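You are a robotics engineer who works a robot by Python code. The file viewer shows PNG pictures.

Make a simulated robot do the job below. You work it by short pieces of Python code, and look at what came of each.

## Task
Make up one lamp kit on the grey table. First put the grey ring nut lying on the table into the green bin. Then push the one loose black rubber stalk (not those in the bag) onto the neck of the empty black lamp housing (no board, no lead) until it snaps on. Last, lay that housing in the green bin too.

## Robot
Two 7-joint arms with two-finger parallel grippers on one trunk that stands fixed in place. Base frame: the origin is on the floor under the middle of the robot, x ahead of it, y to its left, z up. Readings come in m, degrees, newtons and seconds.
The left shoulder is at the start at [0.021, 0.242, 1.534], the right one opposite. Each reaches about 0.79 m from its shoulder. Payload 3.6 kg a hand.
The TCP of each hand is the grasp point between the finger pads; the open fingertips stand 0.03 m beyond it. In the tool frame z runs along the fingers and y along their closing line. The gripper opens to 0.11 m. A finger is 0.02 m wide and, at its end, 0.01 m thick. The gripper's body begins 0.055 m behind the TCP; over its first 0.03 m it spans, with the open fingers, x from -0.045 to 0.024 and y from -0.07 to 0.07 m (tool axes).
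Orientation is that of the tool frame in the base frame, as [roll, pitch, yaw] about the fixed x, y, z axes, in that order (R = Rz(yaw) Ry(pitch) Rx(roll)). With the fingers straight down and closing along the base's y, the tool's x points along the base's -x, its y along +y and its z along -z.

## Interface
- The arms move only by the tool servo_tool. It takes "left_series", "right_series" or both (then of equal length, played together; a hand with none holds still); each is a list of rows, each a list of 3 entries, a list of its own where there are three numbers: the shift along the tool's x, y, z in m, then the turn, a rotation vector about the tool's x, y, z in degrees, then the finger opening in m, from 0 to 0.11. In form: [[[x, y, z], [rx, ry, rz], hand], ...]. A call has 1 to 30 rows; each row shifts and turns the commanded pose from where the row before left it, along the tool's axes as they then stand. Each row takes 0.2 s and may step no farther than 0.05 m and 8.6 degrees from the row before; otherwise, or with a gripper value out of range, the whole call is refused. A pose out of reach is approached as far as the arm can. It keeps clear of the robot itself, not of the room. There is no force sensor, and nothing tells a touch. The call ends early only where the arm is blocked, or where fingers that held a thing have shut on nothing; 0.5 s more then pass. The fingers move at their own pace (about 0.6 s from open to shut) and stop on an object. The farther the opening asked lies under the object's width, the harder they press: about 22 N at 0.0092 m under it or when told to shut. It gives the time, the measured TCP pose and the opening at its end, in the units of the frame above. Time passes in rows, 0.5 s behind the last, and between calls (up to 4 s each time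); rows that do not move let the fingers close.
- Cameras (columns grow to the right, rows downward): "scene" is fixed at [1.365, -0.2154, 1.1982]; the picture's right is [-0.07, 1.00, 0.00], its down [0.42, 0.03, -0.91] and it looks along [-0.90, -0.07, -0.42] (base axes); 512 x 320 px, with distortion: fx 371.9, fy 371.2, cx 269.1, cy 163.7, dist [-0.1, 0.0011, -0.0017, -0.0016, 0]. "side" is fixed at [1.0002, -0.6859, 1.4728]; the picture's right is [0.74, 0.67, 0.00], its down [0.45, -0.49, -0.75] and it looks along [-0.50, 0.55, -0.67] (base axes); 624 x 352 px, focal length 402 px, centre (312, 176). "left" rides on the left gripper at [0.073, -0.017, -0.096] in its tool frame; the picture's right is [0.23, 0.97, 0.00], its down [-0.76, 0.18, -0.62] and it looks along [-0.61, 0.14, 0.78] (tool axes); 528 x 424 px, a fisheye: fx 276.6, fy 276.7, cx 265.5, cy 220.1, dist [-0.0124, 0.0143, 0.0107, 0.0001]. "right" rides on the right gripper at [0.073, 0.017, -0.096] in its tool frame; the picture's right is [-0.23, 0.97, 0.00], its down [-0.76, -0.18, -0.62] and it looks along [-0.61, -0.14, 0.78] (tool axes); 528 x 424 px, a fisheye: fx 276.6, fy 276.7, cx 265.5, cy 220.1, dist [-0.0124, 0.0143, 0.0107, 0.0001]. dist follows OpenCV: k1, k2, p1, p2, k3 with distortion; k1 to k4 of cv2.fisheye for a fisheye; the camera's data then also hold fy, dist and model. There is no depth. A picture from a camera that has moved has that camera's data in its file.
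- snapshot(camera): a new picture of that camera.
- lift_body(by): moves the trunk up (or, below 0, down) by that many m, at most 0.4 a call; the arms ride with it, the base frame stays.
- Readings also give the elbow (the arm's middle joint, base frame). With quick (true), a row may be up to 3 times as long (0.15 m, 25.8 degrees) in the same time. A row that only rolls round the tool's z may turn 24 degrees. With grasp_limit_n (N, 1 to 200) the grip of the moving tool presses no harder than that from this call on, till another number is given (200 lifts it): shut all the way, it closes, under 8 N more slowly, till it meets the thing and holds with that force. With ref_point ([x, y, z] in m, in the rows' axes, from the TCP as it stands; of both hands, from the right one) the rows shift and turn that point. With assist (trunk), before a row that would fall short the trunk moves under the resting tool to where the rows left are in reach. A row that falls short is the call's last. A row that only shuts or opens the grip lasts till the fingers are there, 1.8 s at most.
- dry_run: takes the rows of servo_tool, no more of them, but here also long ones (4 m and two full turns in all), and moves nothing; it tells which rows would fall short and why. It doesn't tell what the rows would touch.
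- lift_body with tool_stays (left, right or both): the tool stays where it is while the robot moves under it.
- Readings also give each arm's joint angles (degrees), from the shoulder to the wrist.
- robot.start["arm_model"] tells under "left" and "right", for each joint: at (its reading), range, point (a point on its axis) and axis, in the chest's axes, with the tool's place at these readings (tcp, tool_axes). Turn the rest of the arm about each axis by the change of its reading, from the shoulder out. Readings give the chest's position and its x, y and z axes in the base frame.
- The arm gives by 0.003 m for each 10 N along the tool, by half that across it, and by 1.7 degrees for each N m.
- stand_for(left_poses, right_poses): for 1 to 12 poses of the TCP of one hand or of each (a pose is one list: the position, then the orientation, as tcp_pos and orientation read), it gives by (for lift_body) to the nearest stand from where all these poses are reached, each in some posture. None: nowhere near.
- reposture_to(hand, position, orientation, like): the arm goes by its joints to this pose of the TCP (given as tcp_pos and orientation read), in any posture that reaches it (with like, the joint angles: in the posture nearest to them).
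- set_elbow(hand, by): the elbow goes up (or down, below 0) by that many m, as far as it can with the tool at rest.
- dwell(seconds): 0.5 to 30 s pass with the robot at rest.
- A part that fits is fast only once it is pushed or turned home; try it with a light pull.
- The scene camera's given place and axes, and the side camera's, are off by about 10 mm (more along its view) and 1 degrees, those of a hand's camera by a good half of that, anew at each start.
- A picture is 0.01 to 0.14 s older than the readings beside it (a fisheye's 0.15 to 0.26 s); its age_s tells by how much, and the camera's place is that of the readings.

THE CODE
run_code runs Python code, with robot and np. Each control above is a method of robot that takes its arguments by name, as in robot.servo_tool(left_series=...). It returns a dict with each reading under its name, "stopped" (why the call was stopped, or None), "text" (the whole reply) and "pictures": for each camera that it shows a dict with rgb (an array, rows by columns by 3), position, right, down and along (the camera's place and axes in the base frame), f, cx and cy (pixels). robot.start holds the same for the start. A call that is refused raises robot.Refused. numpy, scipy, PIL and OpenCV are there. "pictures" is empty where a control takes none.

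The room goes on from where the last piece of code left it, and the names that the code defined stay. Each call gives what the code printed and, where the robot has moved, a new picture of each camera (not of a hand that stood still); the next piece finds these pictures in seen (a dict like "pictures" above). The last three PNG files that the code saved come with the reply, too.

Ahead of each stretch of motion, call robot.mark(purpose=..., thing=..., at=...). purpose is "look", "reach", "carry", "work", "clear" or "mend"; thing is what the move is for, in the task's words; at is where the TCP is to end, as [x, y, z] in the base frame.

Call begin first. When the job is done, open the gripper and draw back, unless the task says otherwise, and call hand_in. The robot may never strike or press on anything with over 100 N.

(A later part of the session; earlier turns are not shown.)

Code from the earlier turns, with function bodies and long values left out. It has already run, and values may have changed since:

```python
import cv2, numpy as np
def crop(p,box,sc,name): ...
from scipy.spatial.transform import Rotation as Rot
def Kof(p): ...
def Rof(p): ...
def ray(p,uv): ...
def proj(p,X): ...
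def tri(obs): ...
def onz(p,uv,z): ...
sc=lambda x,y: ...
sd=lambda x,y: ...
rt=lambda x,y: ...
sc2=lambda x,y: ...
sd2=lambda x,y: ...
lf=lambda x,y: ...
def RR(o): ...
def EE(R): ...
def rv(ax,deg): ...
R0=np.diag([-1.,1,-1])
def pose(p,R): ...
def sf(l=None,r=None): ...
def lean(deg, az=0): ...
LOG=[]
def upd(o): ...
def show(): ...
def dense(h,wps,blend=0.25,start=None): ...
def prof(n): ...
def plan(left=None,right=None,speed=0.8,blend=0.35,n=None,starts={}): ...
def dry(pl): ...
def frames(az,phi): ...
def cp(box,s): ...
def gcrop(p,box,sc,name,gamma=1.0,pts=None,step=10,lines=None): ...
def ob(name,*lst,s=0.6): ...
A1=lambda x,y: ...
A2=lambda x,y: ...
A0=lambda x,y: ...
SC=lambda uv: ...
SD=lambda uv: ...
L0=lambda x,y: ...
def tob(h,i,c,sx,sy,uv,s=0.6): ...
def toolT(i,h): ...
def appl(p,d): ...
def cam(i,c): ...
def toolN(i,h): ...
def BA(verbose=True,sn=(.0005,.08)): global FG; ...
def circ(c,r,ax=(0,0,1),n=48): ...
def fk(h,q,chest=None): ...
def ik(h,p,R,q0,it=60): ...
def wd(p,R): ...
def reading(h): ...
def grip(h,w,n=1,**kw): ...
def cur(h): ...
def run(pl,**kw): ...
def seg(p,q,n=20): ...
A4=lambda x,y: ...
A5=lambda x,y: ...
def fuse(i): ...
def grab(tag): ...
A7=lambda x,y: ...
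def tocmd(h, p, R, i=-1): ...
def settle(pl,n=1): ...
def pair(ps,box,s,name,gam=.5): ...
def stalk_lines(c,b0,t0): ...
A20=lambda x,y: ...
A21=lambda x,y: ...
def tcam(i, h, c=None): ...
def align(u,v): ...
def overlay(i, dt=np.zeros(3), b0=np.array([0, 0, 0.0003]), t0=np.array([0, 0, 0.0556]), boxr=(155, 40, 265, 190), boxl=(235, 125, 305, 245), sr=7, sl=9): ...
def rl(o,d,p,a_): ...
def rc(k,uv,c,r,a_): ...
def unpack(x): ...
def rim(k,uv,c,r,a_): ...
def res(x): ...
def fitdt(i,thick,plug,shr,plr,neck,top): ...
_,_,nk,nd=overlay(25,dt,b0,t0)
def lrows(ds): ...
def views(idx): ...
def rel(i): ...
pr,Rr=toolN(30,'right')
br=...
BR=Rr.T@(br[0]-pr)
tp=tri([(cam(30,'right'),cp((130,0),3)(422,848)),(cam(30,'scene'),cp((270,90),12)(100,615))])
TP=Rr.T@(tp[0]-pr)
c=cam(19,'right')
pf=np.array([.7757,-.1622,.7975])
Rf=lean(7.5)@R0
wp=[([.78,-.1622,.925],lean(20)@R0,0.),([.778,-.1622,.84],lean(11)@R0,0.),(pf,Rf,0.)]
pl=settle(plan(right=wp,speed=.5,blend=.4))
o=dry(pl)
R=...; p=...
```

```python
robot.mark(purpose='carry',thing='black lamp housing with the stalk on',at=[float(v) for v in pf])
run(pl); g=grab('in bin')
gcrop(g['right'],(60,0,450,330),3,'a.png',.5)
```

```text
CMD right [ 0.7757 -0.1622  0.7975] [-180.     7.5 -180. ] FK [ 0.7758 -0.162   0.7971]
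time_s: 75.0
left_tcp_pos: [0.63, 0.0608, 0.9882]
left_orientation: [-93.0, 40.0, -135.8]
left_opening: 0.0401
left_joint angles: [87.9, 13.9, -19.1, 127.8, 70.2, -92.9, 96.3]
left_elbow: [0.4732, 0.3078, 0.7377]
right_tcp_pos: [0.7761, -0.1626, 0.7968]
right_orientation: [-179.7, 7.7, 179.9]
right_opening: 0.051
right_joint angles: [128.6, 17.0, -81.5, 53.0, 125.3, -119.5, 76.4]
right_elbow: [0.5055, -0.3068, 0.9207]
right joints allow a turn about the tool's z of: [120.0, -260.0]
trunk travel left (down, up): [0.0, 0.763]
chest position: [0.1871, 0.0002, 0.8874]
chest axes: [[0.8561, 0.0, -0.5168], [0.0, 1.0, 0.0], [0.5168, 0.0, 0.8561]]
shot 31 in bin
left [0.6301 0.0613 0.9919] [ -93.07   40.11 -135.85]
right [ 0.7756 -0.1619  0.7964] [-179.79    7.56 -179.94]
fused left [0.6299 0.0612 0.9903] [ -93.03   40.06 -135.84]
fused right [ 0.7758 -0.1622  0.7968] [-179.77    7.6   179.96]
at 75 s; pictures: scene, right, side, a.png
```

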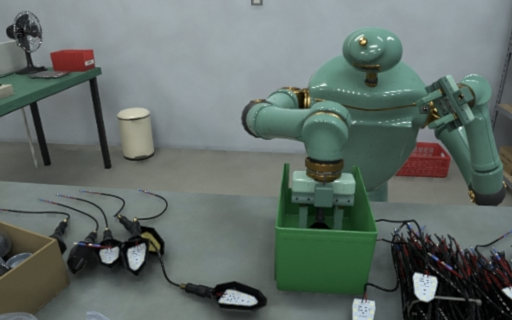

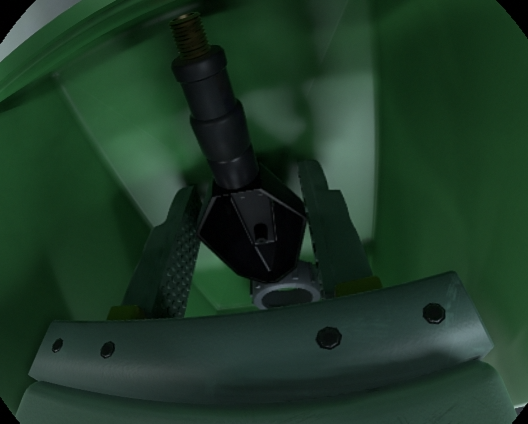

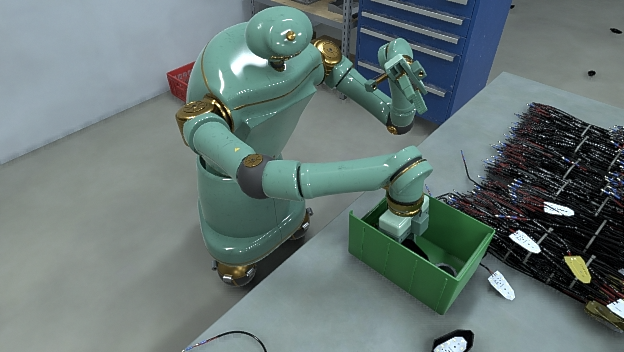

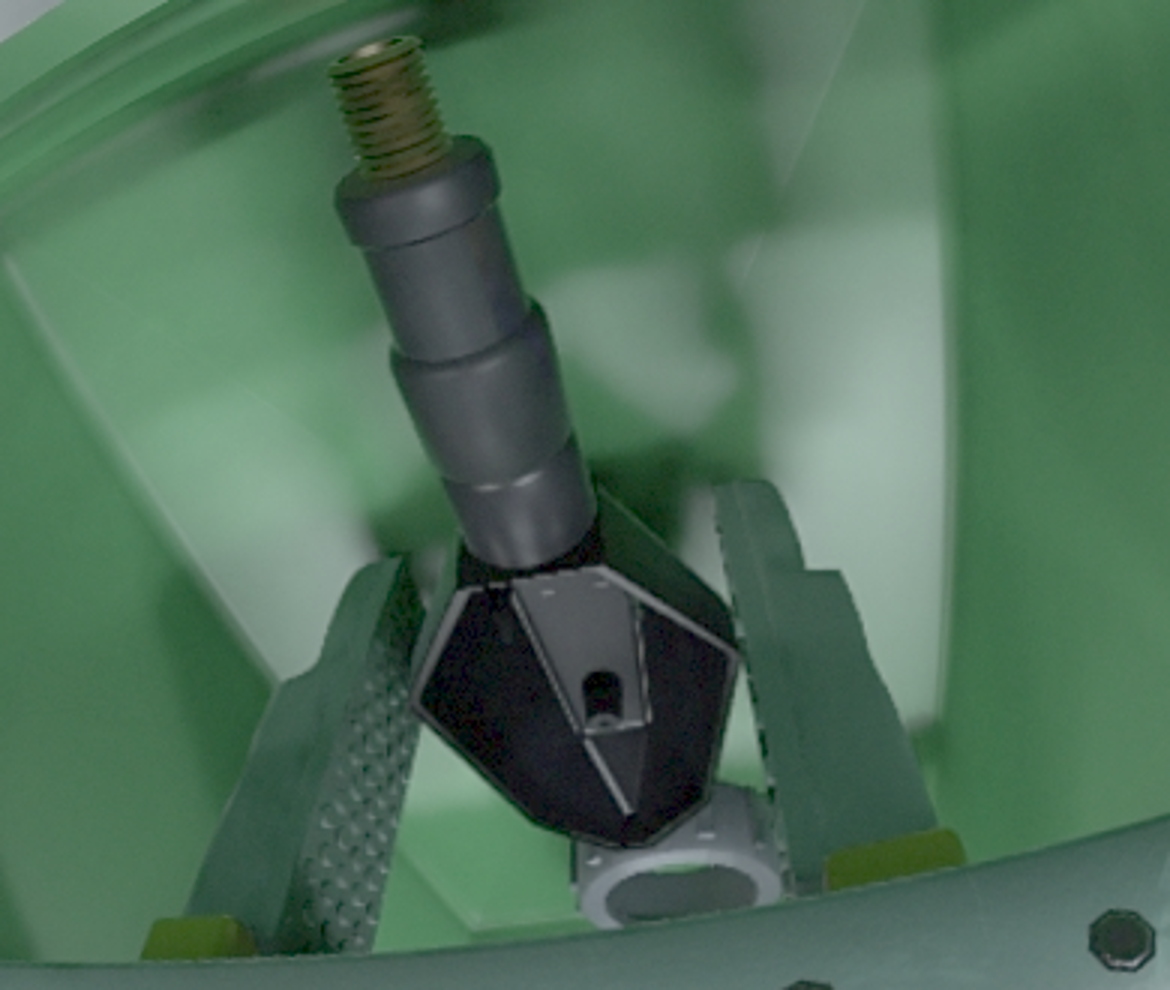

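```python
robot.mark(purpose='clear',thing='black lamp housing with the stalk on',at=[.72,-.162,.985])
grip('right',.072,n=2); g=grab('released')
pl=settle(plan(right=[([.77,-.1622,.87],lean(12)@R0,.072),([.72,-.1622,.985],lean(22)@R0,.072)],speed=.6,blend=.45)); o=dry(pl)
if 'every row is in reach' in o['text']:
    run(pl); g=grab('done')
    gcrop(LOG[-2]['right'],(60,0,450,330),2,'a.png',.5); gcrop(g['right'],(150,20,370,230),5,'b.png',.5)
    pair([LOG[0]['side'],g['side']],(320,150,540,352),3,'c.png',.8)
```

```text
CMD right [ 0.7757 -0.1622  0.7975] [-180.     7.5 -180. ] FK [ 0.7766 -0.1623  0.7974]
time_s: 75.8
left_tcp_pos: [0.63, 0.0608, 0.9881]
left_orientation: [-93.1, 40.0, -135.8]
left_opening: 0.0401
left_joint angles: [87.9, 13.8, -19.1, 127.8, 70.2, -92.9, 96.3]
left_elbow: [0.4739, 0.3073, 0.7327]
right_tcp_pos: [0.7757, -0.1631, 0.7959]
right_orientation: [-179.8, 7.6, 179.9]
right_opening: 0.0714
right_joint angles: [128.6, 16.9, -81.4, 52.7, 125.2, -119.5, 76.2]
right_elbow: [0.5064, -0.303, 0.9222]
right joints allow a turn about the tool's z of: [120.0, -260.0]
trunk travel left (down, up): [0.0, 0.763]
chest position: [0.1872, 0.0002, 0.8874]
chest axes: [[0.8561, 0.0, -0.5169], [0.0, 1.0, 0.0], [0.5169, 0.0, 0.8561]]
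shot 32 released
left [0.6302 0.0613 0.9918] [ -93.07   40.1  -135.86]
right [ 0.7772 -0.1619  0.7955] [-179.94    7.55 -179.99]
fused left [0.6299 0.061  0.9903] [ -93.05   40.04 -135.86]
fused right [ 0.7765 -0.1624  0.7963] [-179.86    7.58  179.94]
rows [11]
every row is in reach
CMD right [ 0.72   -0.1622  0.985 ] [180.  22. 180.] FK [ 0.7205 -0.1619  0.9852]
time_s: 78.3
left_tcp_pos: [0.63, 0.0607, 0.9881]
left_orientation: [-93.1, 40.0, -135.8]
left_opening: 0.0401
left_joint angles: [88.0, 13.9, -19.1, 127.8, 70.2, -92.9, 96.4]
left_elbow: [0.4739, 0.3073, 0.7327]
right_tcp_pos: [0.7198, -0.1617, 0.9852]
right_orientation: [179.9, 21.9, 179.9]
right_opening: 0.0714
right_joint angles: [149.7, 22.9, -82.5, 66.3, 136.8, -127.3, 89.3]
right_elbow: [0.4615, -0.3375, 1.0251]
right joints allow a turn about the tool's z of: [100.0, -280.0]
trunk travel left (down, up): [0.0, 0.763]
chest position: [0.1873, 0.0001, 0.8871]
chest axes: [[0.8559, 0.0, -0.5172], [0.0, 1.0, 0.0001], [0.5172, -0.0001, 0.8559]]
shot 33 done
left [0.6302 0.0612 0.9917] [ -93.08   40.1  -135.86]
right [ 0.7202 -0.1609  0.9846] [-179.94   21.92  179.96]
fused left [0.63   0.0611 0.9903] [ -93.05   40.04 -135.83]
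fused right [ 0.7202 -0.1615  0.985 ] [-179.98   21.91  179.93]
at 78 s; pictures: scene, right, side, a.png, b.png, c.png
```

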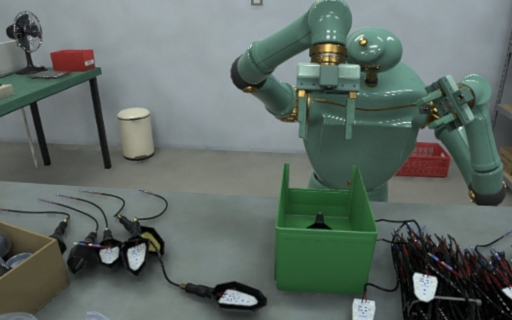

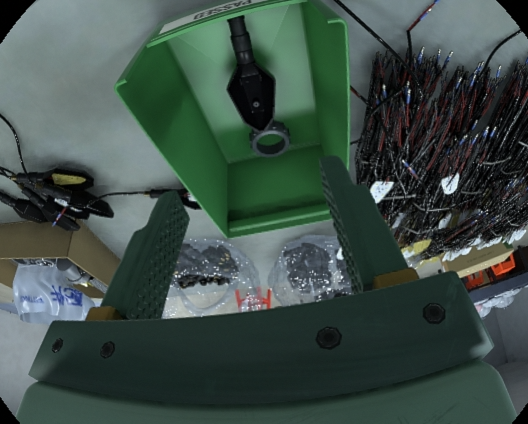

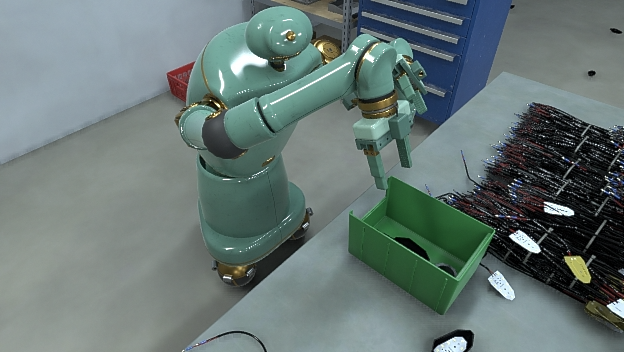

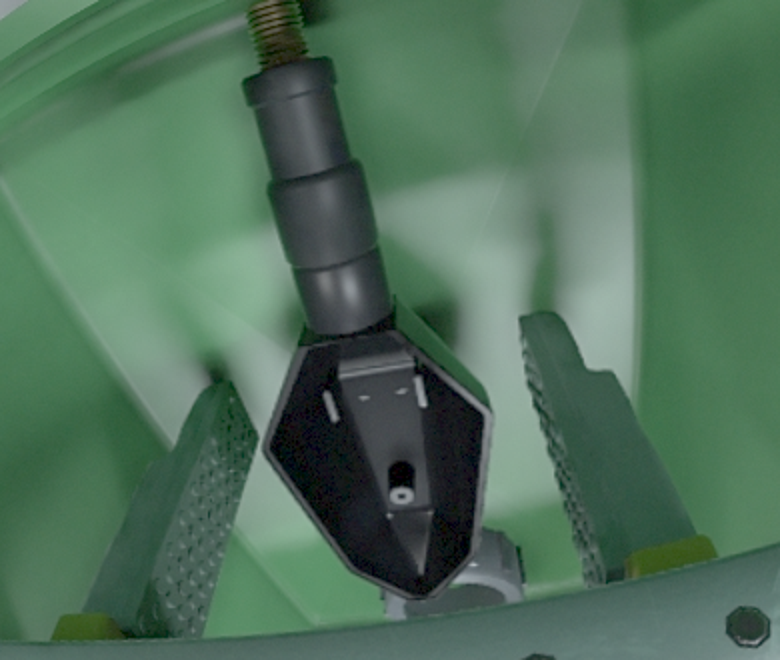

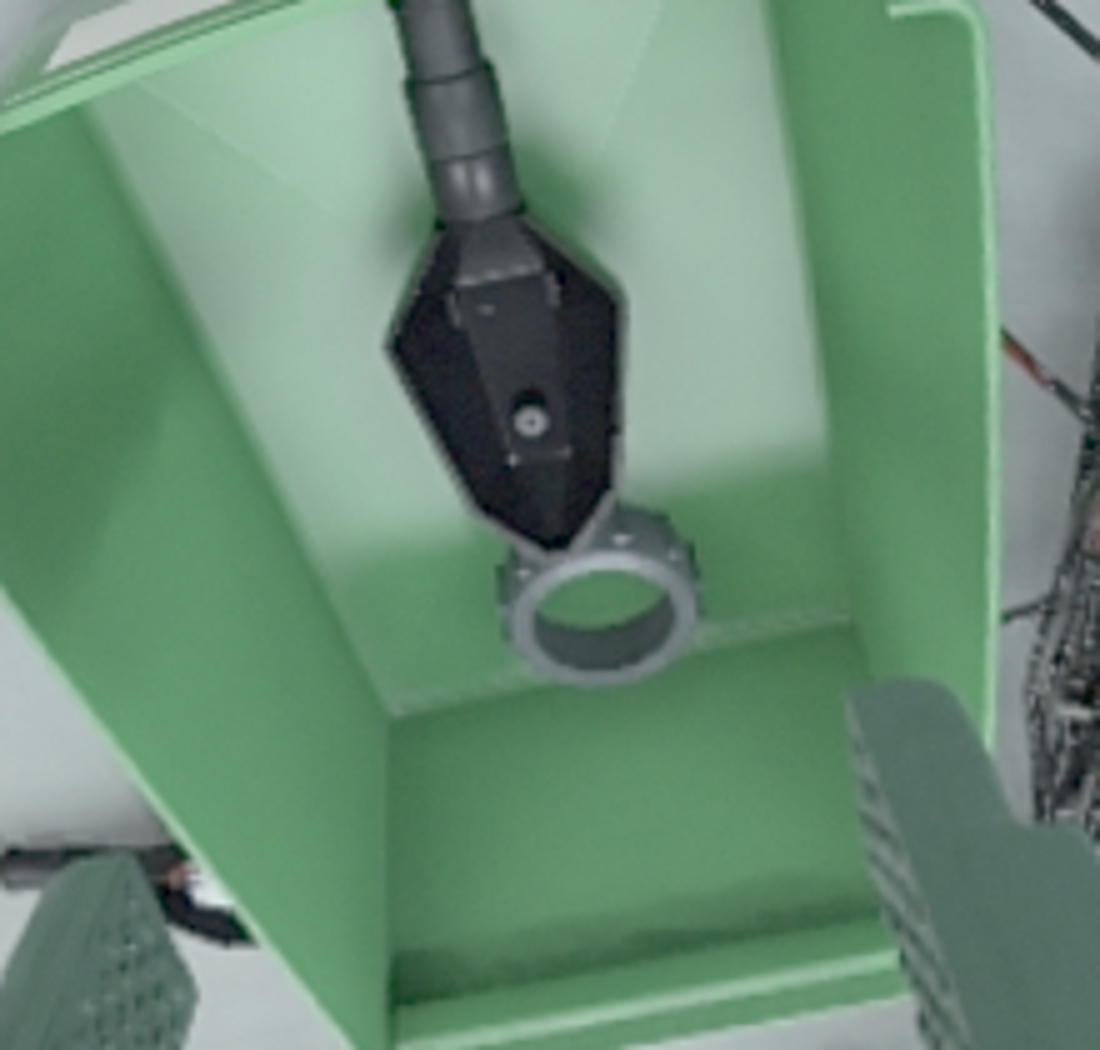

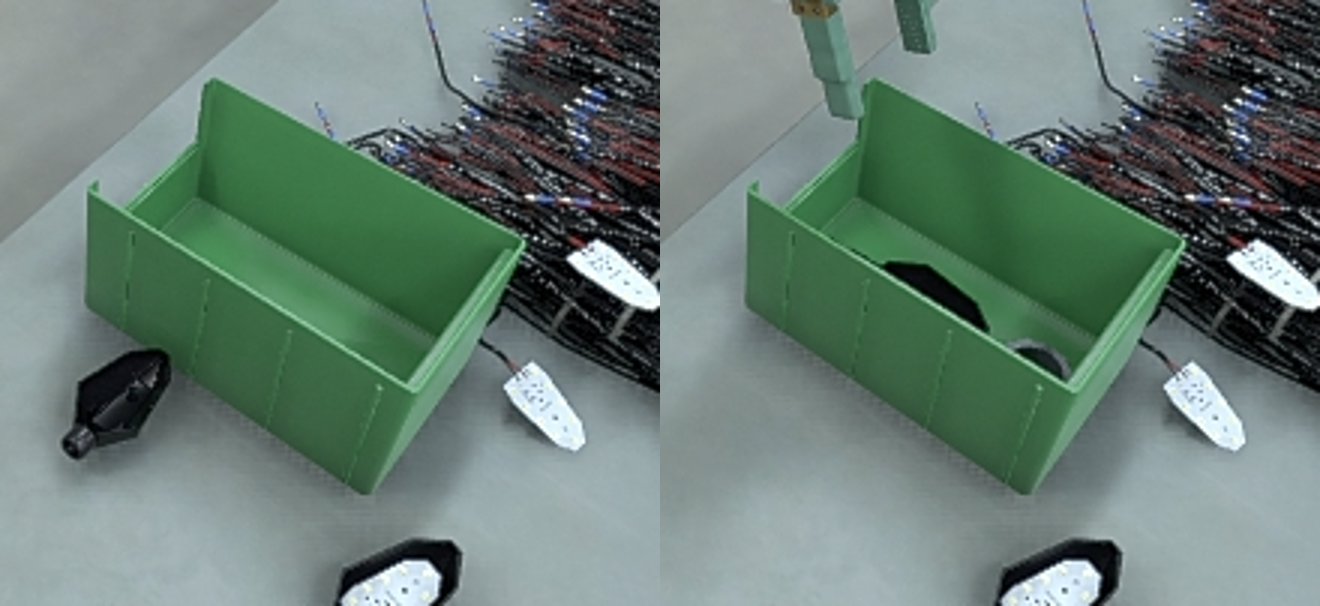

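Request:
hand_in()

```text
Handed in.
```

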